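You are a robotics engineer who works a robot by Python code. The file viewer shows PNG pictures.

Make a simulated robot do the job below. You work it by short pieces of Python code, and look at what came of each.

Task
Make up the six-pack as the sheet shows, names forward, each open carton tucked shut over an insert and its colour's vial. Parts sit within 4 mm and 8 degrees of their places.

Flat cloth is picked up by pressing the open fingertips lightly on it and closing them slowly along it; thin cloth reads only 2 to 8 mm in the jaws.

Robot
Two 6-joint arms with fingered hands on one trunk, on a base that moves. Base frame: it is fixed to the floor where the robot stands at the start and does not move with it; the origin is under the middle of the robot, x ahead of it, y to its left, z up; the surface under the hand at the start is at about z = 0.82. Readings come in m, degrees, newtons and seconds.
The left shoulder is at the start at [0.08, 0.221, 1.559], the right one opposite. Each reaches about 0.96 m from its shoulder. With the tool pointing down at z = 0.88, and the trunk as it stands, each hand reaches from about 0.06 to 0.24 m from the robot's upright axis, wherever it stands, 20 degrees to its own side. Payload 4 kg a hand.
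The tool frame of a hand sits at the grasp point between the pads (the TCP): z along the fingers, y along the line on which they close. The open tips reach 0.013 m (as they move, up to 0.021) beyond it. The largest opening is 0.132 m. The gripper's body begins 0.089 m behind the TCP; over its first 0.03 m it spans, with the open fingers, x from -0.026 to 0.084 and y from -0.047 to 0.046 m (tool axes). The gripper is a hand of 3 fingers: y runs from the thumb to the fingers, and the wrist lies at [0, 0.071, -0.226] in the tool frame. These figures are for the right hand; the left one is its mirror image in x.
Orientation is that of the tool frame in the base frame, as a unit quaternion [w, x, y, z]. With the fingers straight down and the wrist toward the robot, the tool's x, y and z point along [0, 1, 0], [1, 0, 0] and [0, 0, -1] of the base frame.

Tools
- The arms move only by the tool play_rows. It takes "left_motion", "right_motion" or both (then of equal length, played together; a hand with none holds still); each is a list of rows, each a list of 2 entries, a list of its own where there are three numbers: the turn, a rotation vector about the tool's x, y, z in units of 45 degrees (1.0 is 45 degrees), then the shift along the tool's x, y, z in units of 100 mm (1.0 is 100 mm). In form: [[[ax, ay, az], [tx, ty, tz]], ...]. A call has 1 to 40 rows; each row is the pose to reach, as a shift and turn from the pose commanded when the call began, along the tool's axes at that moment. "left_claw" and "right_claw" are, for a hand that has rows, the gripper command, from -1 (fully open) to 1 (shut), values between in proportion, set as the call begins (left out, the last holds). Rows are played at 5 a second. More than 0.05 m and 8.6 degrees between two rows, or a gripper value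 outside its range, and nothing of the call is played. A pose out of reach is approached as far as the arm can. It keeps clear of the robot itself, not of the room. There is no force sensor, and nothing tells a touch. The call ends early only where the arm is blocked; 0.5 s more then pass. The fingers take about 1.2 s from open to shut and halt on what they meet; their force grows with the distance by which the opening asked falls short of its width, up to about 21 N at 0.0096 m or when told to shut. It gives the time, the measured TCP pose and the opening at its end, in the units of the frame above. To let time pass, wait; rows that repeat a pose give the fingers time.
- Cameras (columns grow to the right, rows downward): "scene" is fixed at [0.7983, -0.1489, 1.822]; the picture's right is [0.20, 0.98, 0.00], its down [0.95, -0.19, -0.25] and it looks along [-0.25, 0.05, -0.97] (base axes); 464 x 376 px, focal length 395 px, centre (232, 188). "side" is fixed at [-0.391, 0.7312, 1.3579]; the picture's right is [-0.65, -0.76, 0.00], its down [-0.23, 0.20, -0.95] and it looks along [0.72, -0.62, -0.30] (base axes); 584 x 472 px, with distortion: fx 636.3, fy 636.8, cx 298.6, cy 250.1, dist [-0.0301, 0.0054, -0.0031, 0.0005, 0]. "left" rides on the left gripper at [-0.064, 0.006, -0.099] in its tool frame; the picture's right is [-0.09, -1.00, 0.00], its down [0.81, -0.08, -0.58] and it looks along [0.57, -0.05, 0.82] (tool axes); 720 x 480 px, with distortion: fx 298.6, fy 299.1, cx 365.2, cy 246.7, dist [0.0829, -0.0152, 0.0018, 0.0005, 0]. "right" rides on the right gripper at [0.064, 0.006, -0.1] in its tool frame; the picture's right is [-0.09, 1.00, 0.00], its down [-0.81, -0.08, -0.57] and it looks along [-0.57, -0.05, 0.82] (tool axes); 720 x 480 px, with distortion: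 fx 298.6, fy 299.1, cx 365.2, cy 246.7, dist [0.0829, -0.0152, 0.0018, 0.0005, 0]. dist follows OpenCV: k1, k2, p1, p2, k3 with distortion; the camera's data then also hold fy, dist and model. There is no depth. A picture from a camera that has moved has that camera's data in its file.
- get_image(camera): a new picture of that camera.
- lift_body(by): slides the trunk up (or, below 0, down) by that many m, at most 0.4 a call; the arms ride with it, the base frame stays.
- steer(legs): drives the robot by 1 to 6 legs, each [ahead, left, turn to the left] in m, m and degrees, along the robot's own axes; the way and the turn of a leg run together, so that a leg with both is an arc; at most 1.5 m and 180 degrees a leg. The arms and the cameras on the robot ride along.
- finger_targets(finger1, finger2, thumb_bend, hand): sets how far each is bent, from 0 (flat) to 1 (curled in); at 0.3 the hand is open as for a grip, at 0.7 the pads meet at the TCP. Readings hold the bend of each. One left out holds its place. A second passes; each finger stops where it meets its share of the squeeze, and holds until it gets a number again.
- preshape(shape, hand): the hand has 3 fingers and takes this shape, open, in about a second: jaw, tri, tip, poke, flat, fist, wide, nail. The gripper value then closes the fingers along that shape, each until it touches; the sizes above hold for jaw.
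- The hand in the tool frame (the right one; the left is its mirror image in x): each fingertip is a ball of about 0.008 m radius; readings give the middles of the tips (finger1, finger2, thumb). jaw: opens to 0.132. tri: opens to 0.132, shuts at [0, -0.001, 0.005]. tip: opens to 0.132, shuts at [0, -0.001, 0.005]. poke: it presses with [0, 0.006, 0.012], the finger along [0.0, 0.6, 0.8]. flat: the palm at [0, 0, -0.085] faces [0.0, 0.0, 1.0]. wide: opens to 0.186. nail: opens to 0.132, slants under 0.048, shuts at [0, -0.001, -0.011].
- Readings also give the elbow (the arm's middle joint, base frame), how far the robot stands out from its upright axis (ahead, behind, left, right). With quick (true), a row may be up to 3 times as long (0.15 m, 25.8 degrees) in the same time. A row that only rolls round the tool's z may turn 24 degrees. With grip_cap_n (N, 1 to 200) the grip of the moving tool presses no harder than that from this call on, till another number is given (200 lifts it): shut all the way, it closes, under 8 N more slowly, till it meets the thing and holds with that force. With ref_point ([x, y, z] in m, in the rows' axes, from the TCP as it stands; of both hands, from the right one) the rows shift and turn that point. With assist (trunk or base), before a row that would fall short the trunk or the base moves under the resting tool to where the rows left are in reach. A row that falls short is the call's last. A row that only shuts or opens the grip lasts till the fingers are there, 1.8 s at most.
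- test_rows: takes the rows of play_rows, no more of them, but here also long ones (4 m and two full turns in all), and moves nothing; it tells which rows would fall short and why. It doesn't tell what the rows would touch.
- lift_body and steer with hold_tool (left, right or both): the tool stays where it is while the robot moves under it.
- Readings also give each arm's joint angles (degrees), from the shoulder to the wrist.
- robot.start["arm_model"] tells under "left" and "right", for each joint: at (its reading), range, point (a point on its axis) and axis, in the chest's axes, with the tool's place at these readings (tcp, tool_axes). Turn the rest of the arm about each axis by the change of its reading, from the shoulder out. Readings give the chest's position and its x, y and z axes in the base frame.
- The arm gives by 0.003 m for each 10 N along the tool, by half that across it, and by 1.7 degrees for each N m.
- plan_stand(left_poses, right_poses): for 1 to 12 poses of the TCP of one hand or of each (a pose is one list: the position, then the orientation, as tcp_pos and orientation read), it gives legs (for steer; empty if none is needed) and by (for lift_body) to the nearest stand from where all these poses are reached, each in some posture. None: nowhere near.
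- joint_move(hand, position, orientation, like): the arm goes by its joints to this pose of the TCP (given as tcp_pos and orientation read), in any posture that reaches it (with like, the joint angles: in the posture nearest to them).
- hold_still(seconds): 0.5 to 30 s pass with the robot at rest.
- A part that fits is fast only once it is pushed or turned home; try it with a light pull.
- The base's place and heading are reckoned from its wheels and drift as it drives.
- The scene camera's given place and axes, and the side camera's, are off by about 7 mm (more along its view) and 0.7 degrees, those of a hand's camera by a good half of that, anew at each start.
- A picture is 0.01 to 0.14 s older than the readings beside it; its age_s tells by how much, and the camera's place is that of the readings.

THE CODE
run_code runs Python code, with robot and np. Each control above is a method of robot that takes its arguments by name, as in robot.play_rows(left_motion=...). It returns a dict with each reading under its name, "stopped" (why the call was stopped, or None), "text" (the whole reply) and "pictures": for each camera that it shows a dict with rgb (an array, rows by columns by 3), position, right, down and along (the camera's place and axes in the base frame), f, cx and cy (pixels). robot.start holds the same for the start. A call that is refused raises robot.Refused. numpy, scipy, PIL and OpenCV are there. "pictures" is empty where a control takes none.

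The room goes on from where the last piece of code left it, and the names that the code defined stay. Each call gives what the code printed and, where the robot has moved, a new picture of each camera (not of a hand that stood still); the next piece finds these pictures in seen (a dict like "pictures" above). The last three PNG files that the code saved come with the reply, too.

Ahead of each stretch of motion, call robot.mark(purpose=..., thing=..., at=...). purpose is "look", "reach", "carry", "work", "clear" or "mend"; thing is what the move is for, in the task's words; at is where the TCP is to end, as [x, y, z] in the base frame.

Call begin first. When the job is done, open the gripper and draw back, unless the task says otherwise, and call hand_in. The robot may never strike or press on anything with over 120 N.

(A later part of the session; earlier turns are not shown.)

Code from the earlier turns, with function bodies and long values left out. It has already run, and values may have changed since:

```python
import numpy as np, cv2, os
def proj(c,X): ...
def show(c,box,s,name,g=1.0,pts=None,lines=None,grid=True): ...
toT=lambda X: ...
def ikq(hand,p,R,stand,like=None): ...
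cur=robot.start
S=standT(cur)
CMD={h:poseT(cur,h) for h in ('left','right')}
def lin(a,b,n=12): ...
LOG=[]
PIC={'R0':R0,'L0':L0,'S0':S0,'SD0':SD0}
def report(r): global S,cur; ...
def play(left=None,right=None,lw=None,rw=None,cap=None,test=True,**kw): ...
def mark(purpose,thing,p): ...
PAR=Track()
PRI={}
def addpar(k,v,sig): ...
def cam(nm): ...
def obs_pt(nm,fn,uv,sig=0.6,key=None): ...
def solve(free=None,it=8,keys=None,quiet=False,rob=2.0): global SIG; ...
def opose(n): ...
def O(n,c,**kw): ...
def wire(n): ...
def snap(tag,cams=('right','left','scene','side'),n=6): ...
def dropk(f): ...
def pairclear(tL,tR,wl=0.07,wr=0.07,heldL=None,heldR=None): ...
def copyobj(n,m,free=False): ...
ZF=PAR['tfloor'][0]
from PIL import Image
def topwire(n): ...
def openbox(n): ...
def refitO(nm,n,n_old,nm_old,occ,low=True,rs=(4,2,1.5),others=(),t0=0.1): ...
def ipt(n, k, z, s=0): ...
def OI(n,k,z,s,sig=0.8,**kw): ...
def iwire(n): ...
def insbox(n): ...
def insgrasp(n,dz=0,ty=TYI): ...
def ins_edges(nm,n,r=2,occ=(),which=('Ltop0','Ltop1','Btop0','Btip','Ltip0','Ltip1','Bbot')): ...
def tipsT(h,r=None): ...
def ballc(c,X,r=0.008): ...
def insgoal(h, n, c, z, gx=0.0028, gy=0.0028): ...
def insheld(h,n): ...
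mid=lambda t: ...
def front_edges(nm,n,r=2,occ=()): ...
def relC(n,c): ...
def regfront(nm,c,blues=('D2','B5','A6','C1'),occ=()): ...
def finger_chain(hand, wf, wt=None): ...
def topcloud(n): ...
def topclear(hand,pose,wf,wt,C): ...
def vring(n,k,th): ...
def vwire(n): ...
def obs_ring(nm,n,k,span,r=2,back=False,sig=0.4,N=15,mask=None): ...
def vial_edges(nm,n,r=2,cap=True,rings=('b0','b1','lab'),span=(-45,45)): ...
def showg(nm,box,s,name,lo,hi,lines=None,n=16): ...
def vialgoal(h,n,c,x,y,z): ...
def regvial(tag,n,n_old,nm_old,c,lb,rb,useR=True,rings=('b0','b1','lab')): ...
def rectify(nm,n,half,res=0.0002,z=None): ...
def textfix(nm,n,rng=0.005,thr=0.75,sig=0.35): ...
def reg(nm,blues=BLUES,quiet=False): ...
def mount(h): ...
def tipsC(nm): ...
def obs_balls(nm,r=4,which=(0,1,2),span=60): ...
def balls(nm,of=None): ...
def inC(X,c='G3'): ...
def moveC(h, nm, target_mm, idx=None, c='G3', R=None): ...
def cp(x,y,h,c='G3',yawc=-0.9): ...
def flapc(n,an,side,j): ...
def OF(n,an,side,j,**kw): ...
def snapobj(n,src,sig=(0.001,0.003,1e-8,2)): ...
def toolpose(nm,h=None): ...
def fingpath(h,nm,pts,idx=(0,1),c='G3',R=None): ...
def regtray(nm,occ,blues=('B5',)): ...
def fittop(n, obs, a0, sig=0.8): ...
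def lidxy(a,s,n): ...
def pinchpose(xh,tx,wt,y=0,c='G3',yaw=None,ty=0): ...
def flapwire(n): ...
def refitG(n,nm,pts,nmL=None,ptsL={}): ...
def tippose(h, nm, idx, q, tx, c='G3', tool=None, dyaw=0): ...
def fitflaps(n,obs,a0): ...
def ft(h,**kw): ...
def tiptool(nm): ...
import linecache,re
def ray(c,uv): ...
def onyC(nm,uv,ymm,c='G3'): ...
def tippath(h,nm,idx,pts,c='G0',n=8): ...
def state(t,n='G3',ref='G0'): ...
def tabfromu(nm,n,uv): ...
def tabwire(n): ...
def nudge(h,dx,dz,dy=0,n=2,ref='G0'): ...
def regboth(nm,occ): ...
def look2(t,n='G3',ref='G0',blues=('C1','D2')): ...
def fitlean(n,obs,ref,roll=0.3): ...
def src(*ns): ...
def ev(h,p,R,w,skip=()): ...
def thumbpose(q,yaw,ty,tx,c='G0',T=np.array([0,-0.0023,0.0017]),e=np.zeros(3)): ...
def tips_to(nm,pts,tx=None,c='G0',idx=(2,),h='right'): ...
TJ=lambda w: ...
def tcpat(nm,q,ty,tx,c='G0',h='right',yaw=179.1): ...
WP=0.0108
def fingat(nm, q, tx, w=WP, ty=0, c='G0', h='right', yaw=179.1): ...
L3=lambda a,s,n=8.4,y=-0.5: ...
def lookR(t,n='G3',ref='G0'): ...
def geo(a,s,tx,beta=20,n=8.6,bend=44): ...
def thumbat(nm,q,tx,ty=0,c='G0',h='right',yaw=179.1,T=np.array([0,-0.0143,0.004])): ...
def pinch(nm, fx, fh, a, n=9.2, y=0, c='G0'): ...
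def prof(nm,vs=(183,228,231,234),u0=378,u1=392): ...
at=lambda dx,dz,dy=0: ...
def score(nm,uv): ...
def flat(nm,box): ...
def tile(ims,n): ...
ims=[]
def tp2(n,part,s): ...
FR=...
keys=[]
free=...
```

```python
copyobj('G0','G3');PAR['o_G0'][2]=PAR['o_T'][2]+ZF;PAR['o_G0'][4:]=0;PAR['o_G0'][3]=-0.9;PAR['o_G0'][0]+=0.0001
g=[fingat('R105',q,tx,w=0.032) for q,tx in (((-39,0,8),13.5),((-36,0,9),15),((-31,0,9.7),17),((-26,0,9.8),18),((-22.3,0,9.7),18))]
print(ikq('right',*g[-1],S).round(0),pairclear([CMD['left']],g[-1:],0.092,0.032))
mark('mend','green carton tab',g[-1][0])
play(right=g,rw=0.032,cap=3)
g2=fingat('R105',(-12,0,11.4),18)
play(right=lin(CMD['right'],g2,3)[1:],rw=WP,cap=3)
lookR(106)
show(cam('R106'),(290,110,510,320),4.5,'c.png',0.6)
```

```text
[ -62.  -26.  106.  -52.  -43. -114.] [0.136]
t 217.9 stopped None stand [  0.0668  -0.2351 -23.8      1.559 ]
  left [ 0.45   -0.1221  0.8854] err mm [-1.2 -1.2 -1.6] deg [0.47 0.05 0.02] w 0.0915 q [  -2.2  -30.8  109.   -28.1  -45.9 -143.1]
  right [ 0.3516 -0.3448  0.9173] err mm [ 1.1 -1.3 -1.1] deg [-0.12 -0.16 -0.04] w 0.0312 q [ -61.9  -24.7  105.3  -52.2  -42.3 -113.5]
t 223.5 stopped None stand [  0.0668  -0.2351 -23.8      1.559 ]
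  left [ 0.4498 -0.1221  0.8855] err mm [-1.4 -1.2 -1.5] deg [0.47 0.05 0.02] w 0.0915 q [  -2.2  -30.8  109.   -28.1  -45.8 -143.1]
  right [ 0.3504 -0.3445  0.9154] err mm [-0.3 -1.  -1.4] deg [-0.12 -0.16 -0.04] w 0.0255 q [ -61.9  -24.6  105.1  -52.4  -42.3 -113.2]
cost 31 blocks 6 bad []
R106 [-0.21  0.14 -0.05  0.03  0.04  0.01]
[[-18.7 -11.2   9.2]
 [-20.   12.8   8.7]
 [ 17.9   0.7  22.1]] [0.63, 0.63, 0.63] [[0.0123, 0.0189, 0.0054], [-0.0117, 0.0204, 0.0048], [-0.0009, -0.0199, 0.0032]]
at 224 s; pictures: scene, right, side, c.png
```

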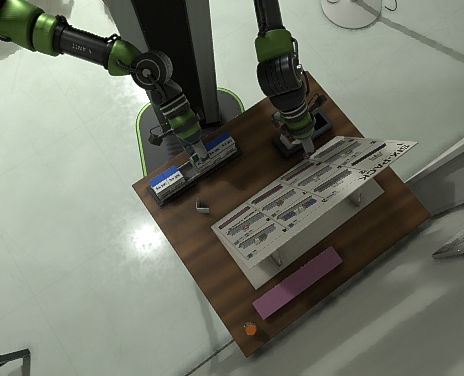

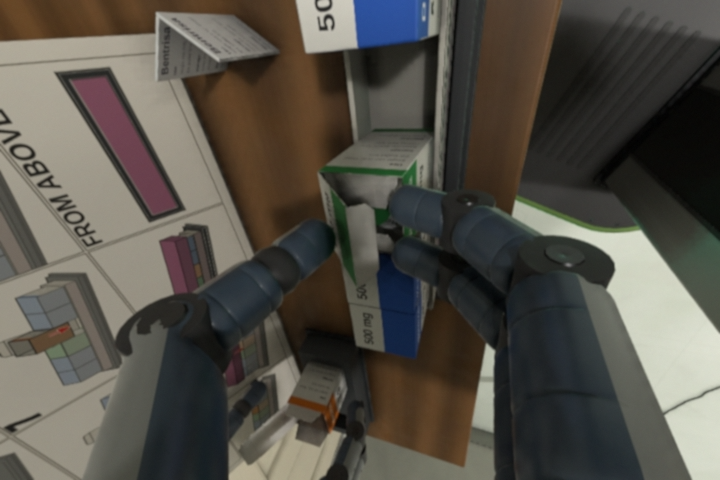

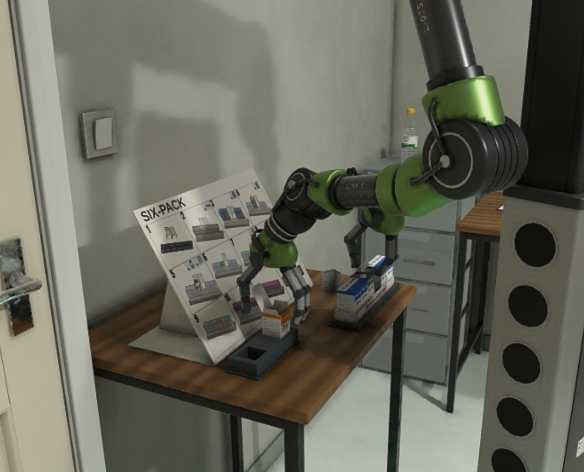

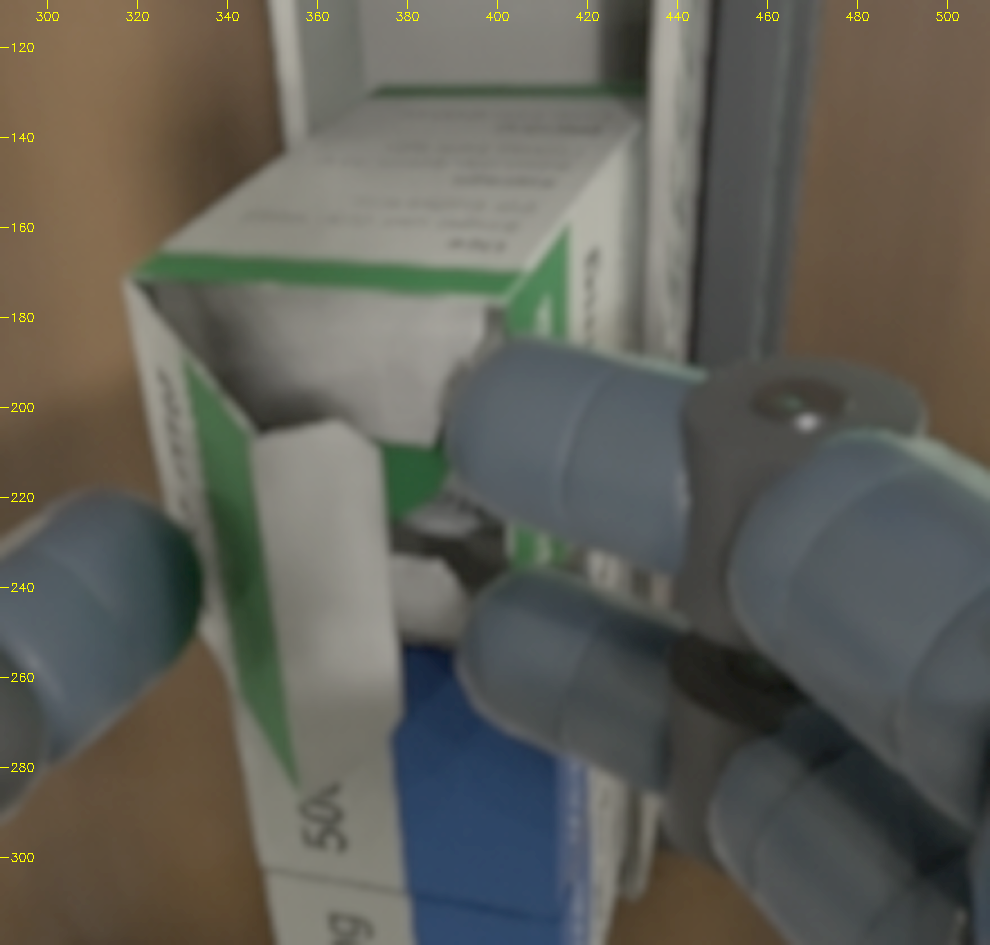

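```python
import inspect
ks_=sorted(int(k[4:]) for k in linecache.cache if k.startswith('code') and k[4:].isdigit())
show(cam('R106'),(290,110,510,320),4.5,'a.png',0.6)
show(cam('R106'),(0,0,720,480),1.5,'b.png',0.8)
snap(107,('left','scene','side'),n=10)
im=tile([show(cam('SD107'),(330,250,584,472),3,None,0.8),show(cam('S107'),(100,60,300,260),3.4,None,0.8)],2);Image.fromarray(im).save('c.png')
print(cur['right_bend'],cur['right_fingertips'],cur['right_opening'] if 'right_opening' in cur else cur.keys())
```

```text
[0.63, 0.63, 0.63] [[0.0123, 0.0189, 0.0054], [-0.0117, 0.0204, 0.0048], [-0.0009, -0.0199, 0.0032]] dict_keys(['stopped', 'text', 'time', 'left_tcp_pos', 'left_orientation', 'left_width', 'left_shape', 'left_bend', 'left_fingertips', 'left_joint angles', 'left_elbow', 'right_tcp_pos', 'right_orientation', 'right_width', 'right_shape', 'right_bend', 'right_fingertips', 'right_joint angles', 'right_elbow', "right joints allow a turn about the tool's z of", 'trunk travel left (down, up)', 'robot x, y, heading', 'stands out', 'chest position', 'chest axes', 'pictures'])
at 227 s; pictures: a.png, b.png, c.png
```

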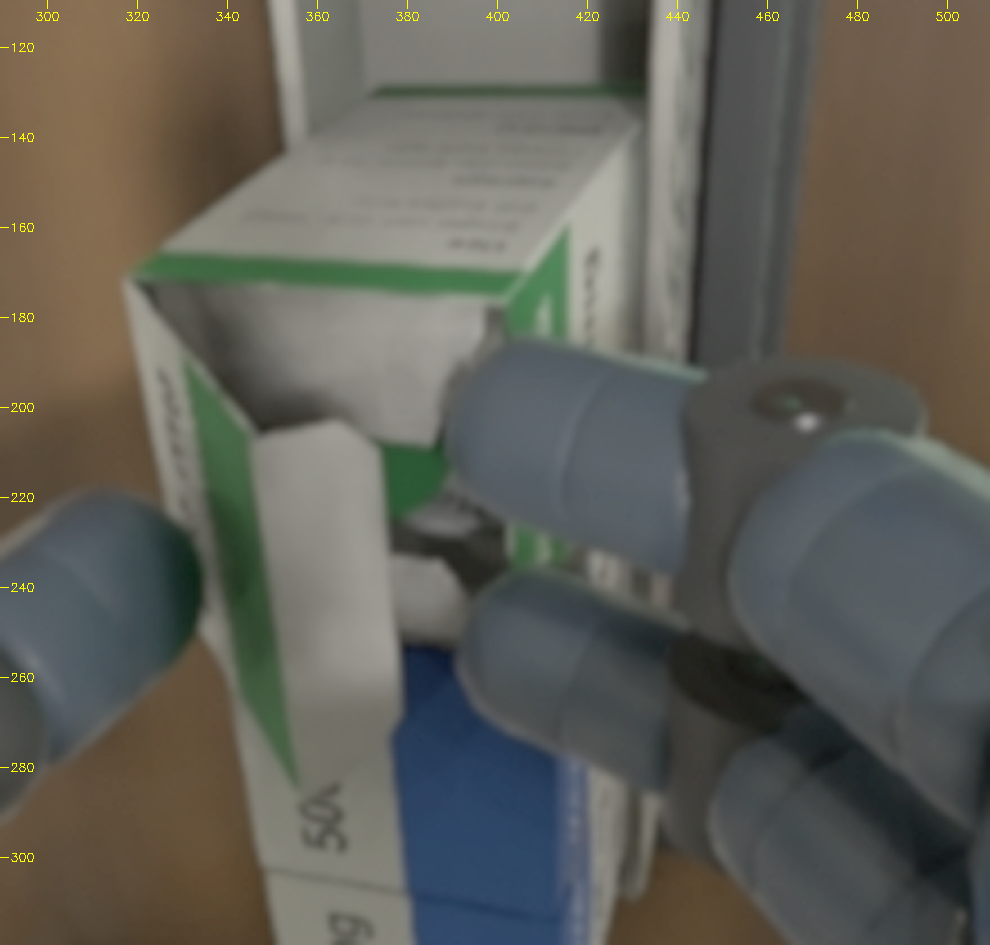

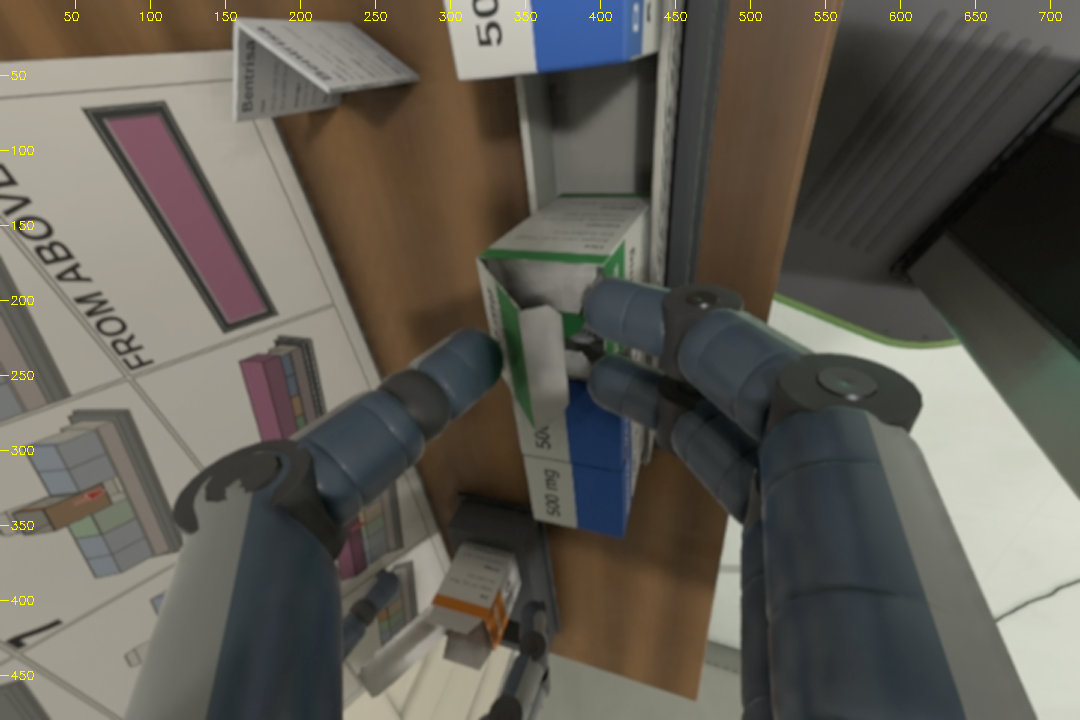

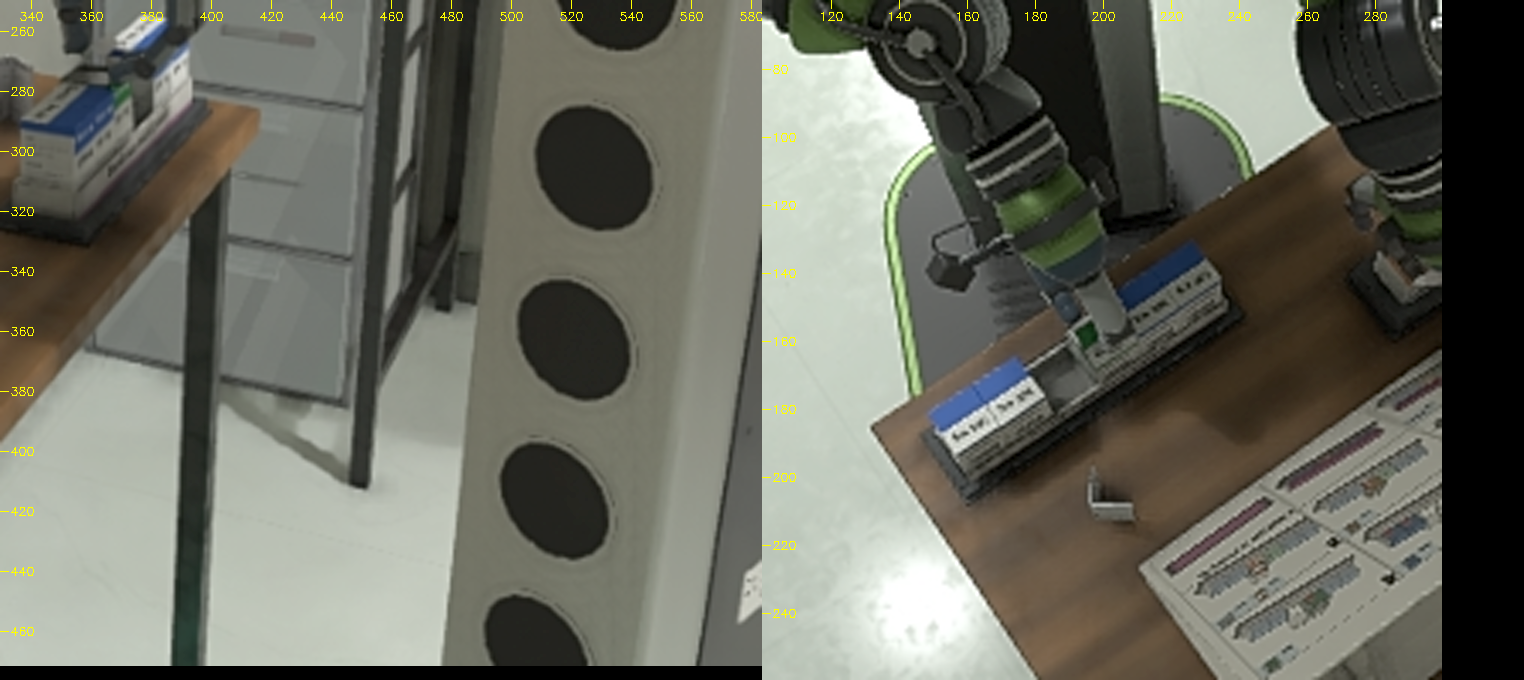

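```python
nms=[n for n in PIC if n[0]=='R' and n[1:].isdigit() and 83<=int(n[1:])<=106];print(nms)
for n in nms:
    try: print(n,inC(tipsC(n),'G0').tolist())
    except Exception as e: print(n,e)
ims=[]
for n in nms:
    u=proj(cam(n),[opose('G0')[0]+[0,0,0.068]])[0]
    im=show(cam(n),(u[0]-70,u[1]-70,u[0]+70,u[1]+70),2.2,None,0.6,grid=False);cv2.putText(im,n,(5,20),0,0.6,(255,255,0),2);ims.append(im)
Image.fromarray(tile(ims[:12],4)).save('a.png');Image.fromarray(tile(ims[12:],4)).save('b.png')
```

```text
['R83', 'R84', 'R85', 'R86', 'R87', 'R88', 'R89', 'R90', 'R91', 'R92', 'R93', 'R94', 'R95', 'R96', 'R97', 'R98', 'R99', 'R100', 'R101', 'R102', 'R103', 'R104', 'R105', 'R106']
R83 [[-26.4, -12.3, 27.0], [-28.5, 11.4, 30.8], [-0.4, -1.5, 34.2]]
R84 [[-30.2, -10.2, 11.5], [-32.2, 13.5, 15.4], [-4.2, 0.5, 18.8]]
R85 [[-30.9, -10.5, 8.7], [-33.0, 13.3, 12.6], [-4.9, 0.3, 16.0]]
R86 [[-32.6, -11.1, 5.8], [-34.6, 12.6, 9.6], [-6.6, -0.3, 13.1]]
R87 [[-35.8, -10.4, 4.0], [-37.8, 13.2, 7.9], [-8.9, 0.3, 11.9]]
R88 [[-34.9, -10.7, 13.2], [-37.1, 13.0, 17.1], [-7.6, 0.4, 19.5]]
R89 [[-38.9, -9.2, 3.0], [-41.0, 14.5, 6.8], [-13.1, 1.7, 10.0]]
R90 [[-39.0, -10.5, 7.6], [-41.1, 13.2, 11.4], [-9.4, 0.8, 12.5]]
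R91 [[-39.5, -9.6, 12.7], [-41.6, 14.1, 16.5], [-10.0, 1.6, 17.6]]
R92 [[-9.8, -11.8, 12.8], [-9.9, 12.2, 12.7], [38.9, -0.1, 13.4]]
R93 [[2.8, -11.9, 12.6], [3.0, 12.1, 12.5], [24.6, -0.0, 13.5]]
R94 [[-4.7, -11.7, 36.3], [-5.5, 12.3, 36.2], [17.7, 0.2, 37.2]]
R95 [[-18.9, -11.6, 45.4], [-19.3, 12.4, 45.3], [9.6, 0.3, 46.3]]
R96 [[-25.1, -12.7, 33.0], [-25.6, 11.3, 33.0], [3.3, -0.9, 31.0]]
R97 [[-28.2, -12.9, 28.9], [-28.7, 11.1, 28.8], [0.2, -1.1, 26.9]]
R98 [[-12.1, -11.9, 8.7], [-12.6, 12.1, 8.5], [15.6, -0.1, 15.0]]
R99 [[-35.0, -11.7, 23.6], [-35.5, 12.3, 23.5], [-6.7, 0.2, 20.9]]
R100 [[-24.0, -13.0, 11.0], [-24.4, 11.0, 10.7], [3.6, -1.1, 18.2]]
R101 [[-23.6, -13.0, 8.8], [-24.0, 11.0, 8.5], [4.0, -1.2, 16.0]]
R102 [[-24.2, -12.2, 6.6], [-24.6, 11.8, 6.4], [3.3, -0.4, 13.9]]
R103 [[-24.6, -12.7, 5.6], [-24.5, 11.3, 5.5], [3.6, -0.9, 13.0]]
R104 [[-27.8, -13.0, 2.9], [-28.2, 11.0, 2.6], [-2.1, -1.1, 9.7]]
R105 [[-29.5, -13.0, 9.2], [-29.9, 11.0, 9.0], [-3.8, -1.2, 16.1]]
R106 [[-18.7, -11.2, 9.2], [-20.0, 12.8, 8.7], [17.9, 0.7, 22.1]]
at 227 s; pictures: a.png, b.png
```

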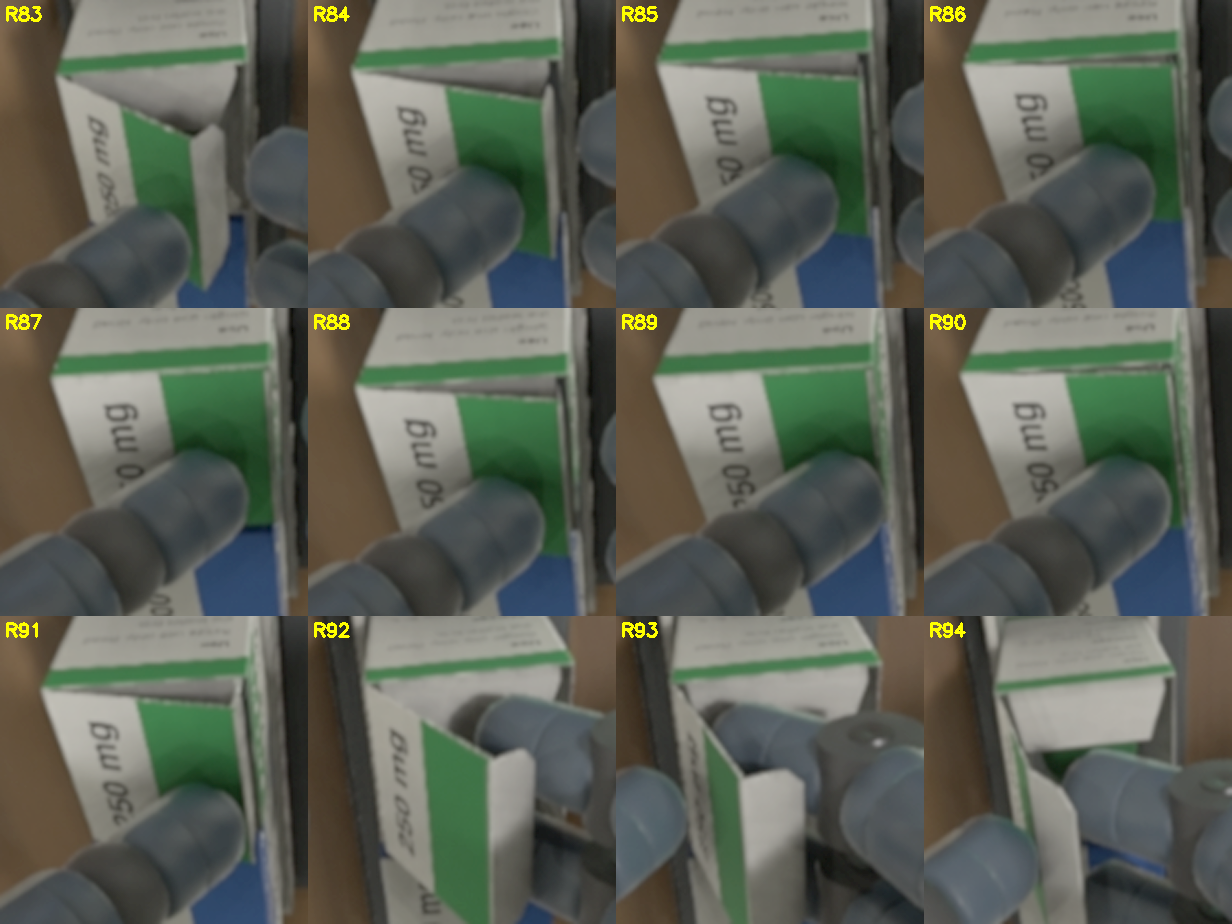

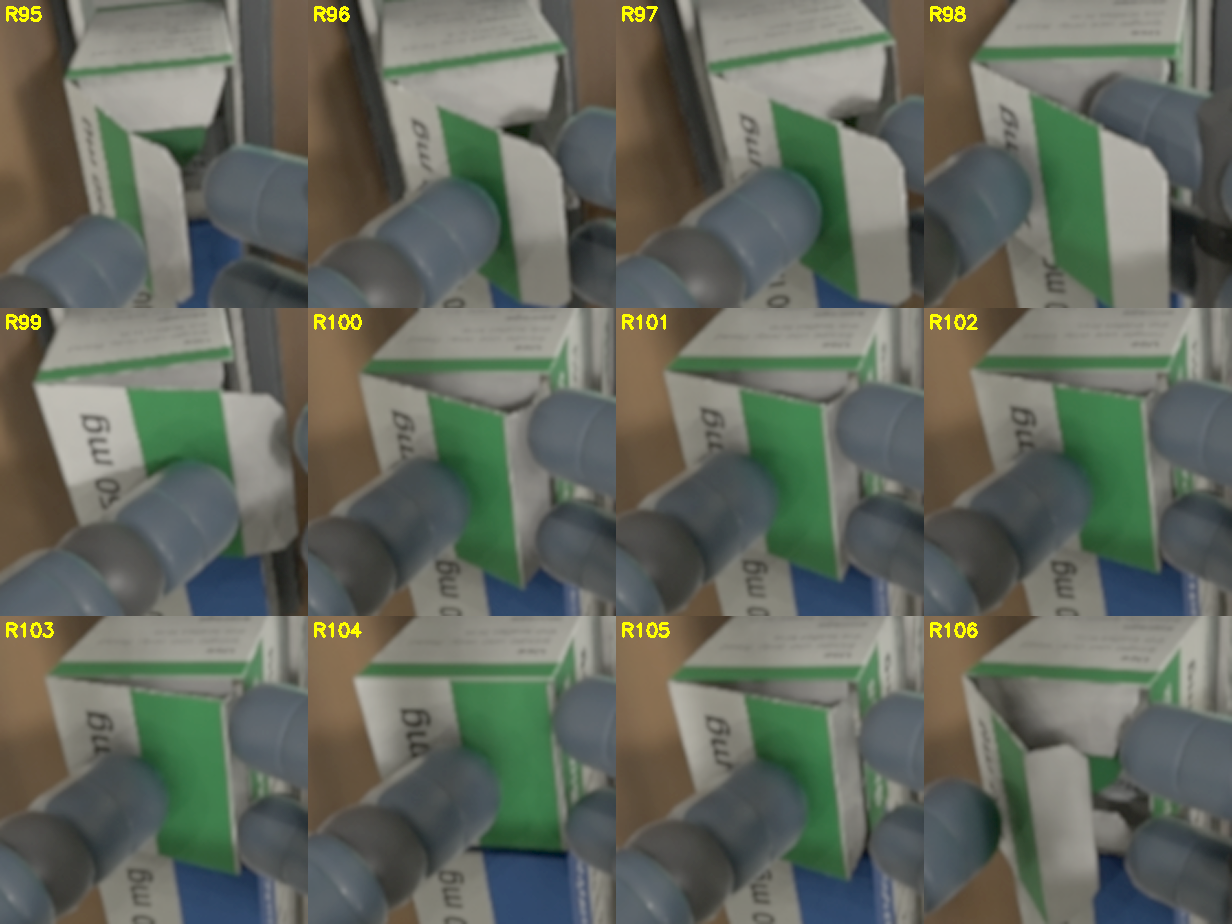

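```python
lookR(107)
r=robot.hold_still(seconds=20);report(r)
lookR(108)
Image.fromarray(tile([show(cam(n),(310,160,410,300),6,None,0.6) for n in ('R106','R108')],2)).save('a.png')
d=cam('R108')['rgb'].astype(float)-cam('R106')['rgb'].astype(float)
Image.fromarray(cv2.resize(np.clip(128+d[140:320,290:470]*4,0,255).astype(np.uint8),None,fx=4,fy=4)).save('b.png')
```

```text
cost 32 blocks 6 bad []
R107 [-0.26  0.06 -0.01  0.04  0.04  0.01]
[[-18.7 -11.2   9.2]
 [-19.9  12.8   8.6]
 [ 18.    0.6  22.1]] [0.63, 0.63, 0.63] [[0.0123, 0.0189, 0.0054], [-0.0117, 0.0204, 0.0048], [-0.0009, -0.0199, 0.0032]]
t 249.8 stopped None stand [  0.0668  -0.2351 -23.8      1.559 ]
  left [ 0.4498 -0.1221  0.8855] err mm [-1.4 -1.2 -1.5] deg [0.47 0.05 0.02] w 0.0915 q [  -2.2  -30.8  109.   -28.1  -45.8 -143.1]
  right [ 0.3505 -0.3447  0.9154] err mm [-0.1 -1.1 -1.4] deg [-0.12 -0.16 -0.04] w 0.0255 q [ -61.9  -24.6  105.1  -52.4  -42.2 -113.3]
cost 32 blocks 6 bad []
R108 [-0.31  0.14  0.01  0.04  0.04  0.01]
[[-18.7 -11.2   9.1]
 [-19.9  12.8   8.6]
 [ 18.    0.6  22. ]] [0.63, 0.63, 0.63] [[0.0123, 0.0189, 0.0054], [-0.0117, 0.0204, 0.0048], [-0.0009, -0.0199, 0.0032]]
at 250 s; pictures: scene, side, a.png, b.png
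```

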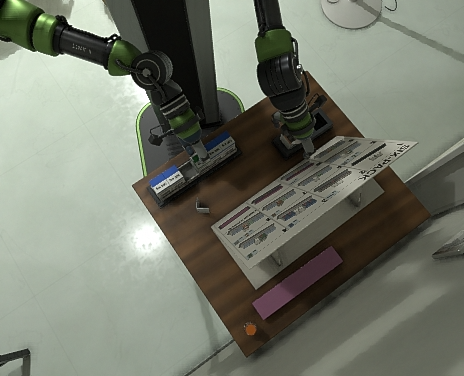

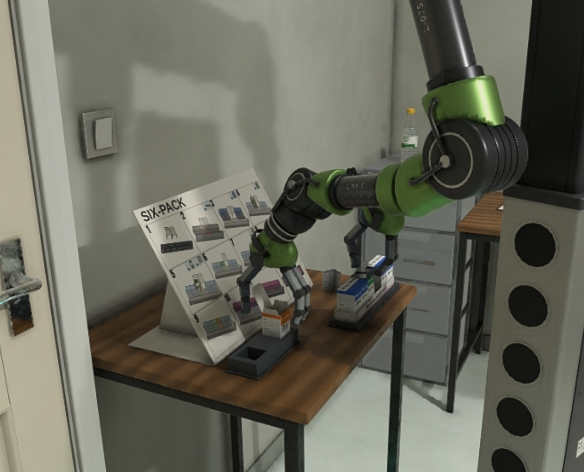

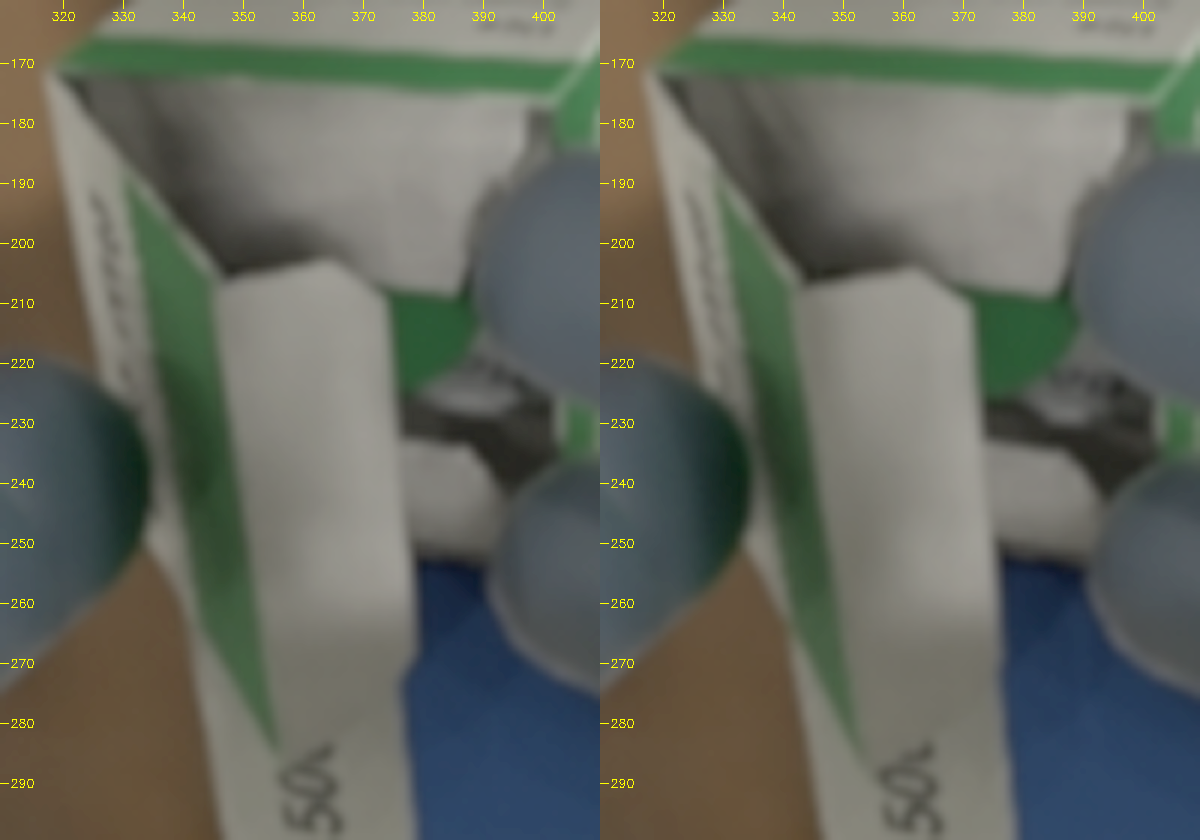

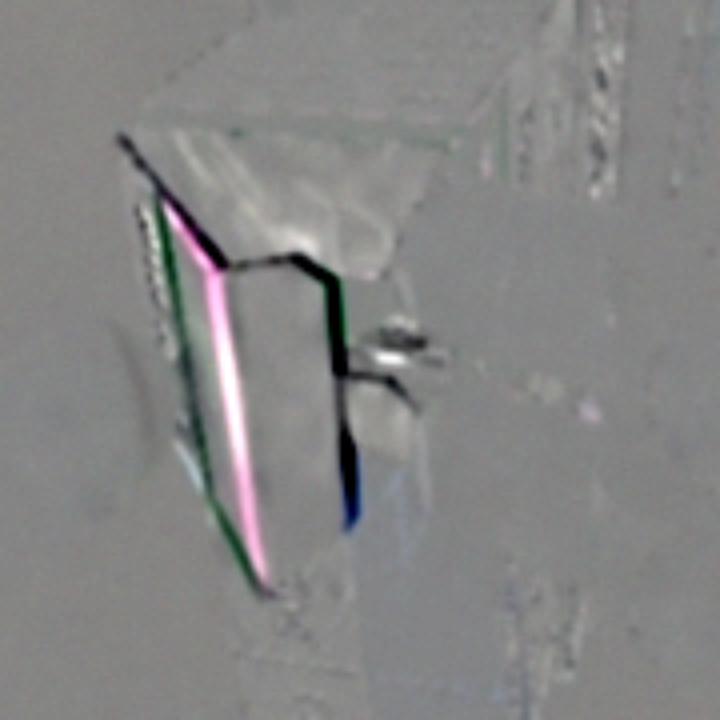

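```python
print(PAR['tabg'],PAR['top'])
Image.fromarray(tile([show(cam(n),(330,190,400,300),8,None,0.6) for n in ('R106','R107','R108')],3)).save('a.png')
```

```text
[0.0376 0.0113 0.0083 0.0172 0.0137 0.0188] [0.0374 0.011  0.0125]
at 250 s; pictures: a.png
```

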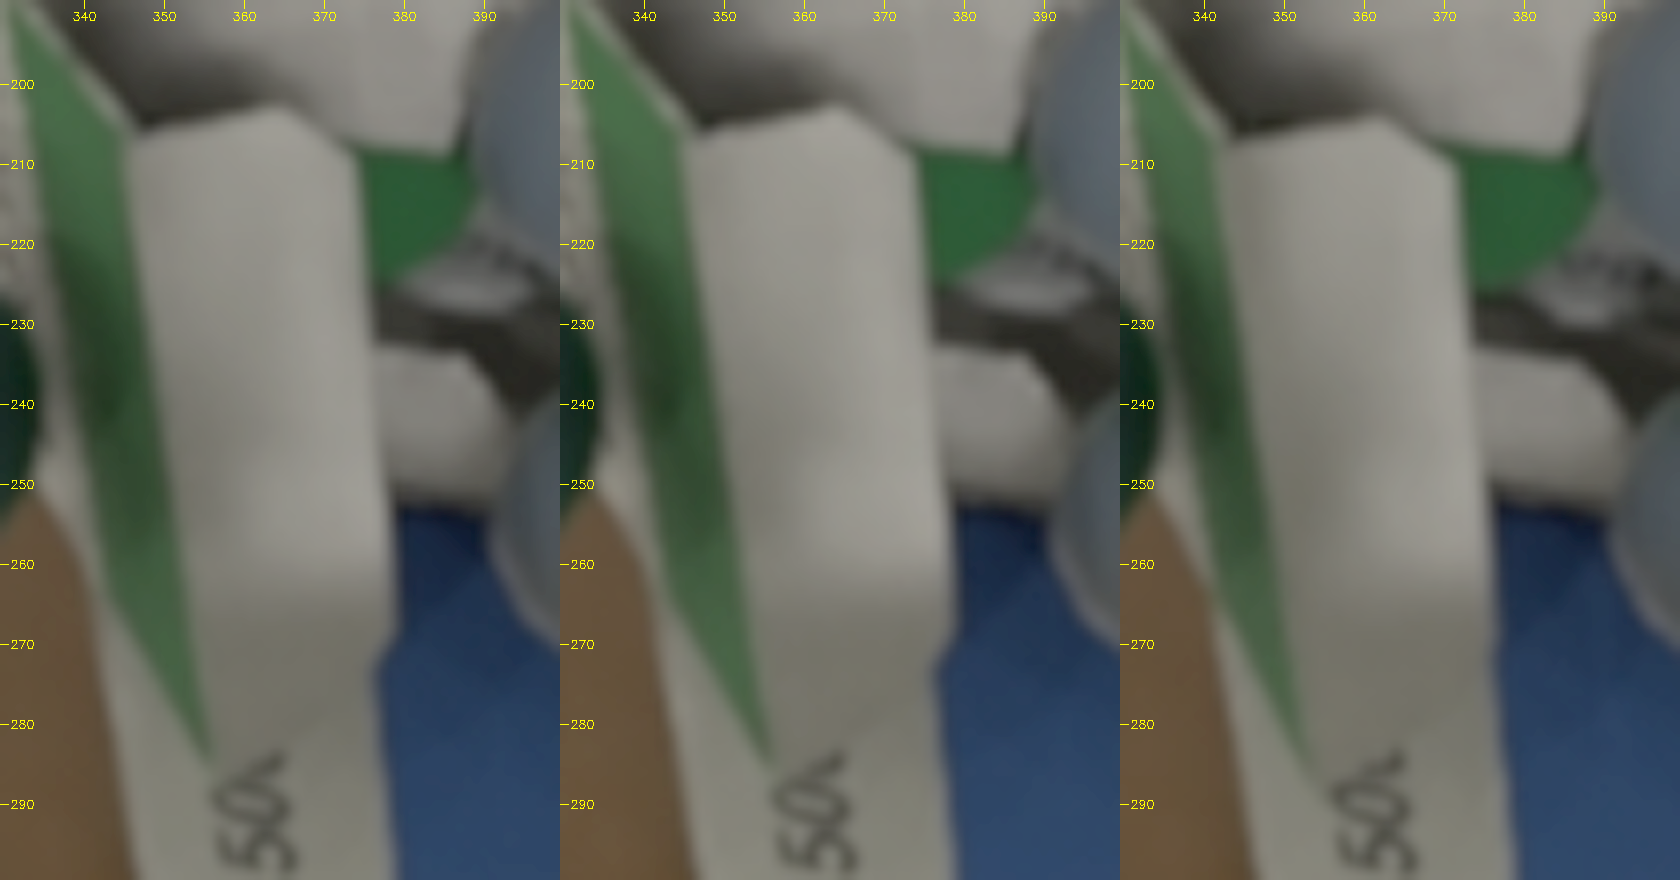

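```python
def fitall(nm,ref,cs,tp,a0,fl=None,sig=[0.0012,0.003,0.0007,1.5,0.3,4]):
    n='f'+nm;copyobj(n,ref);PRI['o_'+n][1][:]=sig;addpar('a_'+n,list(a0)+[30,30],30);keys=[]
    for c,uv in cs.items(): O(n,c,**{nm:uv});keys.append((nm,n,c))
    for (part,s),uv in tp.items(): k=(nm,n,part,s);keys.append(k);obs_pt(nm,lambda n=n,part=part,s=s:tp2(n,part,s),uv,0.8,key=k)
    for (s,j),uv in (fl or {}).items(): OF(n,'a_'+n,s,j,**{nm:uv});keys.append((nm,'a_'+n,s,j))
    solve(free=['o_'+n,'a_'+n],keys=lambda k:k in keys,it=12)
    p,R=opose(n)
    print(nm,'angles',PAR['a_'+n].round(1),SIG['a_'+n].round(1),'lean',PAR['o_'+n][5].round(1),'rim',inC(p+R@[0,0,0.0668],ref),'tip',inC((tp2(n,'t',1)+tp2(n,'t',-1))/2,n),'balls',inC(tipsC(nm),n).tolist())
    dropk(lambda k:k in keys);return n
cs={(1,-1,1):(317,171.5),(-1,-1,1):(402,176),(1,-1,0):(352.5,144)}
cs={(1,-1,1):(317,171.5),(-1,-1,1):(402,176)}
fitall('R106','G0',cs,{('c',-1):(345.7,206.5),('c',1):(356.3,286),('k',-1):(364.5,202.5),('t',-1):(374,208.3),('t',1):(379,268.5)},[57,95],{(-1,-1):(385.8,208.8),(1,-1):(387.5,233.8)})
fitall('R108','G0',cs,{('c',-1):(342.3,207.3),('c',1):(353.7,288),('k',-1):(362.3,203.8),('t',-1):(371.7,209.7),('t',1):(376.7,270)},[57,95],{(-1,-1):(385.8,209),(1,-1):(387.5,234.6)})
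print(PAR['flap'])
show(cam('R108'),(305,160,415,300),7,'a.png',0.6,lines=wire('fR108')+tabwire('fR108')+flapwire('fR108'))
```

```text
cost 10 blocks 9 bad [(('R106', 'fR106', 'c', 1), array([0.9, 3.2]))]
R106 angles [ 46.9 100.9  15.3  17.9] [0.7 1.9 2.3 4.9] lean 3.4 rim [ 4.2  0.5 -0. ] tip [-13.3   0.   18.3] balls [[-23.4, -11.7, 7.9], [-24.7, 12.3, 7.2], [12.4, 0.1, 22.9]]
cost 8 blocks 9 bad []
R108 angles [ 48.7 100.6  17.2  18.3] [0.7 2.  2.2 5. ] lean 3.4 rim [ 4.2  0.5 -0.1] tip [-12.8   0.   19.4] balls [[-23.4, -11.7, 7.8], [-24.6, 12.3, 7.2], [12.5, 0.2, 22.8]]
[ 0.0185  0.0125  0.0143 -0.0127]
at 250 s; pictures: a.png
```

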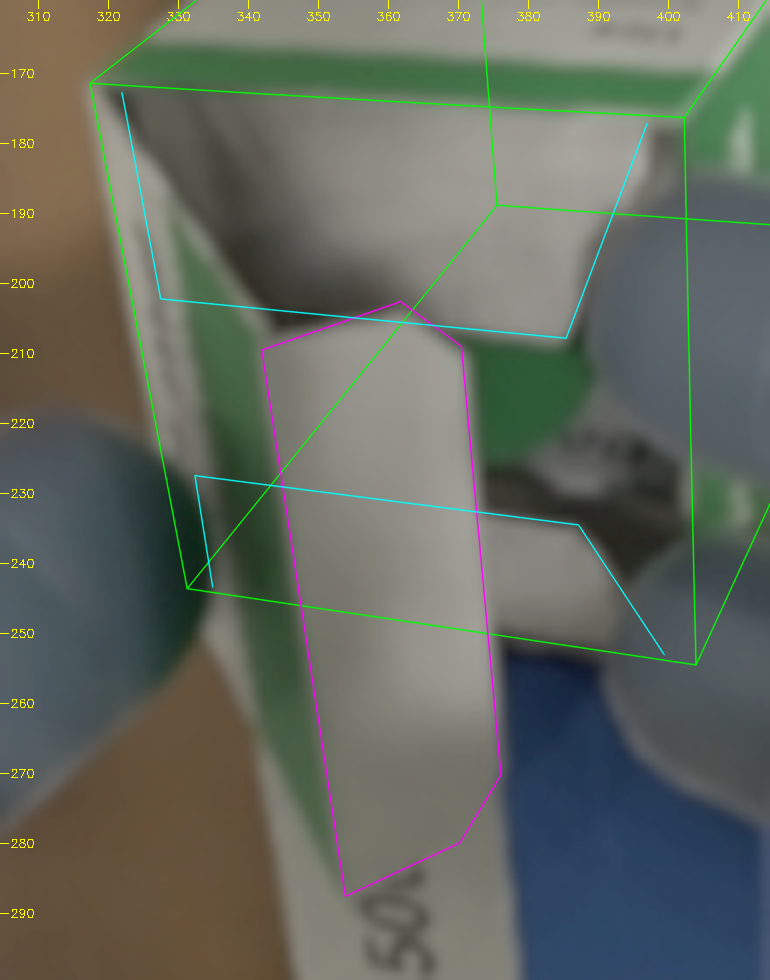

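```python
hits=[k for k in ks_ if re.search(r'(look2|lookR|snap)\((8[4-9]|9[01]|104)\b',''.join(linecache.getlines('code%d'%k)))]
print(hits);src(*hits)
for i,r in enumerate(LOG[-45:]):
    print(len(LOG)-45+i,round(r['time'],1),toT(np.array(r['right_tcp_pos'])).round(4),r['right_width'],r['right_bend'],r['right_fingertips'][2],r['stopped'])
```

```text
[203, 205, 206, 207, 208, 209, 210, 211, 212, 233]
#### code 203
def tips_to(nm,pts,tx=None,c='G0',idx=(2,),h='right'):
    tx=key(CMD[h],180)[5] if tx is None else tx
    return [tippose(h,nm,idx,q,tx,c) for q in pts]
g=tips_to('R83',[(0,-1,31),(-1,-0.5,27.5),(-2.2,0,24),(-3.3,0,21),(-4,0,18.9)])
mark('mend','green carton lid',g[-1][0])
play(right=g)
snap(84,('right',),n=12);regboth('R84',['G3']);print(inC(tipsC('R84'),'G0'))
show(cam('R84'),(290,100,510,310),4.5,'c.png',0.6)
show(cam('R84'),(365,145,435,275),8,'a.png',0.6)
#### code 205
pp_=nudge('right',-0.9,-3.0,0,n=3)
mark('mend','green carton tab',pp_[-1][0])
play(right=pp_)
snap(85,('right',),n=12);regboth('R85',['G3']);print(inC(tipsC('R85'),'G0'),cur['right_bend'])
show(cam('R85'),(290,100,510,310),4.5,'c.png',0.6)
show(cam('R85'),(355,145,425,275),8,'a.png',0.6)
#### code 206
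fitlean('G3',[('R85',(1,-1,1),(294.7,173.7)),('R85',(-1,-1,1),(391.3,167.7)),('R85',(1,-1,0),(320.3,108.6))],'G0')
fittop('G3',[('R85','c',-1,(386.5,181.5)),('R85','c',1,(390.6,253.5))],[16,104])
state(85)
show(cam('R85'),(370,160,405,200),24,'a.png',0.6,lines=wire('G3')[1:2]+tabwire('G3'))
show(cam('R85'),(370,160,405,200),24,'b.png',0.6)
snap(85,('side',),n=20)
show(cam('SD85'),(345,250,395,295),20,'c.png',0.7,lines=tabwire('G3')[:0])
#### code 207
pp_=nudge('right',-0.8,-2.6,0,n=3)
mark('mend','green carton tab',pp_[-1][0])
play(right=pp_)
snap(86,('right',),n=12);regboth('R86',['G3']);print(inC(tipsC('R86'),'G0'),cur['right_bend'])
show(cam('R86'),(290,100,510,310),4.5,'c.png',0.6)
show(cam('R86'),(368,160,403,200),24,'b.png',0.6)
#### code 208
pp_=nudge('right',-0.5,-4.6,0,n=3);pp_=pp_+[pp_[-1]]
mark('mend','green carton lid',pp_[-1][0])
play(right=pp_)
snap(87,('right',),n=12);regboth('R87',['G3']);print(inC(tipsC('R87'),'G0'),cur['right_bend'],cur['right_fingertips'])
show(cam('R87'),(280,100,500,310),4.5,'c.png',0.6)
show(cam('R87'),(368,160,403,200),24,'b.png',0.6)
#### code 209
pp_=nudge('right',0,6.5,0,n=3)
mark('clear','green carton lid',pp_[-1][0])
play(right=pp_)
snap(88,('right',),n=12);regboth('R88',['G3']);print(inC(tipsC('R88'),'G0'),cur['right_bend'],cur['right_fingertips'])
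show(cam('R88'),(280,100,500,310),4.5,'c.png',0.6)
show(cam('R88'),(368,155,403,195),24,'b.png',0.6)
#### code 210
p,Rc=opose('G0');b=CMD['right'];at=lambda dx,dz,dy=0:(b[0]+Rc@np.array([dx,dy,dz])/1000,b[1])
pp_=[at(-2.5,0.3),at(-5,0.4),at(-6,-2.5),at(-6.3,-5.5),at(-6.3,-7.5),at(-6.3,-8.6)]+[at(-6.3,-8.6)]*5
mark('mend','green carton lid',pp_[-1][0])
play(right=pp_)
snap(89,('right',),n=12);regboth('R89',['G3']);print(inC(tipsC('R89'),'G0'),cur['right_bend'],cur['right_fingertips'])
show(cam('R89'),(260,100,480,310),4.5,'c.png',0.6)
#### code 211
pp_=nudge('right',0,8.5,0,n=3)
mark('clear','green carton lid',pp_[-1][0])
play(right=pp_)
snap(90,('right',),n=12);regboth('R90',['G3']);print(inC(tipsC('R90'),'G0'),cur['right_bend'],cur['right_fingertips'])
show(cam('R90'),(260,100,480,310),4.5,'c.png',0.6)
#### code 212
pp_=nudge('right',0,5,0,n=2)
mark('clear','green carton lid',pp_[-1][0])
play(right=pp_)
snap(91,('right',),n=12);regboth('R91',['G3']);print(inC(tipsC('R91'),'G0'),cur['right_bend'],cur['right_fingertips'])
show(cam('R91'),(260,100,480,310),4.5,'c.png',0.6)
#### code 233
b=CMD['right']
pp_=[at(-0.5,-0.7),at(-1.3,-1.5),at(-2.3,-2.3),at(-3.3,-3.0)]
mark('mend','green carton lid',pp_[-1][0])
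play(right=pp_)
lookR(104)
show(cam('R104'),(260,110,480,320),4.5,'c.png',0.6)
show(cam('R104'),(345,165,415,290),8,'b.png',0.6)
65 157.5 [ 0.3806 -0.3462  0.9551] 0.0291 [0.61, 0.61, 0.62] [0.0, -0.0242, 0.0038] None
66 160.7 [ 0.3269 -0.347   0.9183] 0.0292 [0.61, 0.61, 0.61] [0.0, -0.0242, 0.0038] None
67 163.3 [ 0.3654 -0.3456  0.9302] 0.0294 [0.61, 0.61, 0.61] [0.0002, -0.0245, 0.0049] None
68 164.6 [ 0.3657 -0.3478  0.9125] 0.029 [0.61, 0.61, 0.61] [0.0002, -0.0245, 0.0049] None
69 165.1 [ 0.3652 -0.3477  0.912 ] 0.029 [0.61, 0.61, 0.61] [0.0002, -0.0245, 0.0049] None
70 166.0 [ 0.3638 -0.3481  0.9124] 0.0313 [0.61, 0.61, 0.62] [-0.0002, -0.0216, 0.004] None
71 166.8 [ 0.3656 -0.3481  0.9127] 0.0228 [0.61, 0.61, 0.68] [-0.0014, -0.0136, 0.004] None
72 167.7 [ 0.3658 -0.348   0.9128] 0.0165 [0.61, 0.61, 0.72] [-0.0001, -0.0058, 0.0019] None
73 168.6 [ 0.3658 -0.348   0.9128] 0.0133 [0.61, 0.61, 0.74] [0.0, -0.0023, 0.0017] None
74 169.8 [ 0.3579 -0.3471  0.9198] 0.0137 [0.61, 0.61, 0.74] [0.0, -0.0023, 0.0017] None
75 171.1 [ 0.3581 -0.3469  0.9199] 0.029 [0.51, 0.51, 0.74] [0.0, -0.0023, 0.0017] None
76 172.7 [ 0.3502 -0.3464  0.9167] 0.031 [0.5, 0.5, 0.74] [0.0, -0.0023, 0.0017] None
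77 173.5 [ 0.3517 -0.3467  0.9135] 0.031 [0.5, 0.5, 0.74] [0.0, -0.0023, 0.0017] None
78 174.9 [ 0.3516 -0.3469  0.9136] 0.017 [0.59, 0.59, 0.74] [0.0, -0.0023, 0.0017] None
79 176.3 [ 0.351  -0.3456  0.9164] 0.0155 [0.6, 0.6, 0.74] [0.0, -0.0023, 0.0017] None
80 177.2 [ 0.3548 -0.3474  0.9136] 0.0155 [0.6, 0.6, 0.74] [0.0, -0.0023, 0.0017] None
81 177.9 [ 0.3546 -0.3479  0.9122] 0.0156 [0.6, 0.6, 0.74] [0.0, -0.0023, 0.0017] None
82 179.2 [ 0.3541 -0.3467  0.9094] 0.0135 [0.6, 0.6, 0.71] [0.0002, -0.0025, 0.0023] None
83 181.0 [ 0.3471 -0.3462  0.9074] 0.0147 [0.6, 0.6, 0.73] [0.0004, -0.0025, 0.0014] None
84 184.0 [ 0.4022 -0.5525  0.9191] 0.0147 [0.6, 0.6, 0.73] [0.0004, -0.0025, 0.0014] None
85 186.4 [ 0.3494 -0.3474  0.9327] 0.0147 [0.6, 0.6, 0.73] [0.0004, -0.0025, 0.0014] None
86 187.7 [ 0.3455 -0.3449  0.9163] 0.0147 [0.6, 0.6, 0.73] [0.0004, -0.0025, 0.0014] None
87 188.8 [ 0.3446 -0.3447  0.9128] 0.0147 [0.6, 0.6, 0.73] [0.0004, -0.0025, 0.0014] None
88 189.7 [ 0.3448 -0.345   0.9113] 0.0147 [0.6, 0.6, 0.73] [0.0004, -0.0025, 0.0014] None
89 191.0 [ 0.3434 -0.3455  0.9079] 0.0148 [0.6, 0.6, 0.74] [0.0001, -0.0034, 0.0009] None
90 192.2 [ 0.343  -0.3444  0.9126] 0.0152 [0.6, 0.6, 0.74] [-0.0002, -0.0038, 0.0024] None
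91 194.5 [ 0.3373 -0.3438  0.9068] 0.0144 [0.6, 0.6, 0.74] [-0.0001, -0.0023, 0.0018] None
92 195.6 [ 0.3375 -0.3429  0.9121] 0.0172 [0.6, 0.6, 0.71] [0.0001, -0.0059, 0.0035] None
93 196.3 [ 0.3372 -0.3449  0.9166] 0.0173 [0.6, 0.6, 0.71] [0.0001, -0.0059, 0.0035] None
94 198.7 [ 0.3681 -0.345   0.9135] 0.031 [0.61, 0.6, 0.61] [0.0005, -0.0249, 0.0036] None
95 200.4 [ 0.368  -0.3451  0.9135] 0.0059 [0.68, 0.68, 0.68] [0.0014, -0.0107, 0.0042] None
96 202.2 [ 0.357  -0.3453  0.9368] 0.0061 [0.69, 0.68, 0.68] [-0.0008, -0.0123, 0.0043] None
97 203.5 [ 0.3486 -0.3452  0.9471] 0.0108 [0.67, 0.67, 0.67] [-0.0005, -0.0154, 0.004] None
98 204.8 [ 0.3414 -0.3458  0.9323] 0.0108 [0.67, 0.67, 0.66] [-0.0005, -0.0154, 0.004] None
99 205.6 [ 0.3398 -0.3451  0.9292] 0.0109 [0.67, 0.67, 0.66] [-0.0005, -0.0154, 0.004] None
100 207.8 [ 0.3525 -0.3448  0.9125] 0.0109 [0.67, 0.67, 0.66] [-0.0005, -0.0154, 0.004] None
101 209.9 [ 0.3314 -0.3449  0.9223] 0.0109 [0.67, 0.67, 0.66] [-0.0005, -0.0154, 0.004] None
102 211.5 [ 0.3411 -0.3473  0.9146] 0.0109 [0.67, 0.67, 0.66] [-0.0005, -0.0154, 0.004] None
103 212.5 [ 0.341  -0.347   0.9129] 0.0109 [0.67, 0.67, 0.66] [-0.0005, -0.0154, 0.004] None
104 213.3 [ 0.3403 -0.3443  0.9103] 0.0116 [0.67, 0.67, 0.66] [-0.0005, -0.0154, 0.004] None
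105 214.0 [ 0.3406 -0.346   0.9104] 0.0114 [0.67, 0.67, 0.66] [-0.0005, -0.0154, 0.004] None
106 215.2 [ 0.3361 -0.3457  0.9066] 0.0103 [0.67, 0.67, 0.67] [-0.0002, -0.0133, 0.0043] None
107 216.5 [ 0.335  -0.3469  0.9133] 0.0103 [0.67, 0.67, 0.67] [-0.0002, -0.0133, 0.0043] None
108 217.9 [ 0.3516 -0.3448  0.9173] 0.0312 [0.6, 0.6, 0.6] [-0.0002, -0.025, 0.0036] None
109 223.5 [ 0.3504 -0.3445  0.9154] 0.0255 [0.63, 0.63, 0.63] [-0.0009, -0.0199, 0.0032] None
at 250 s; pictures: none, as the robot has not moved
```

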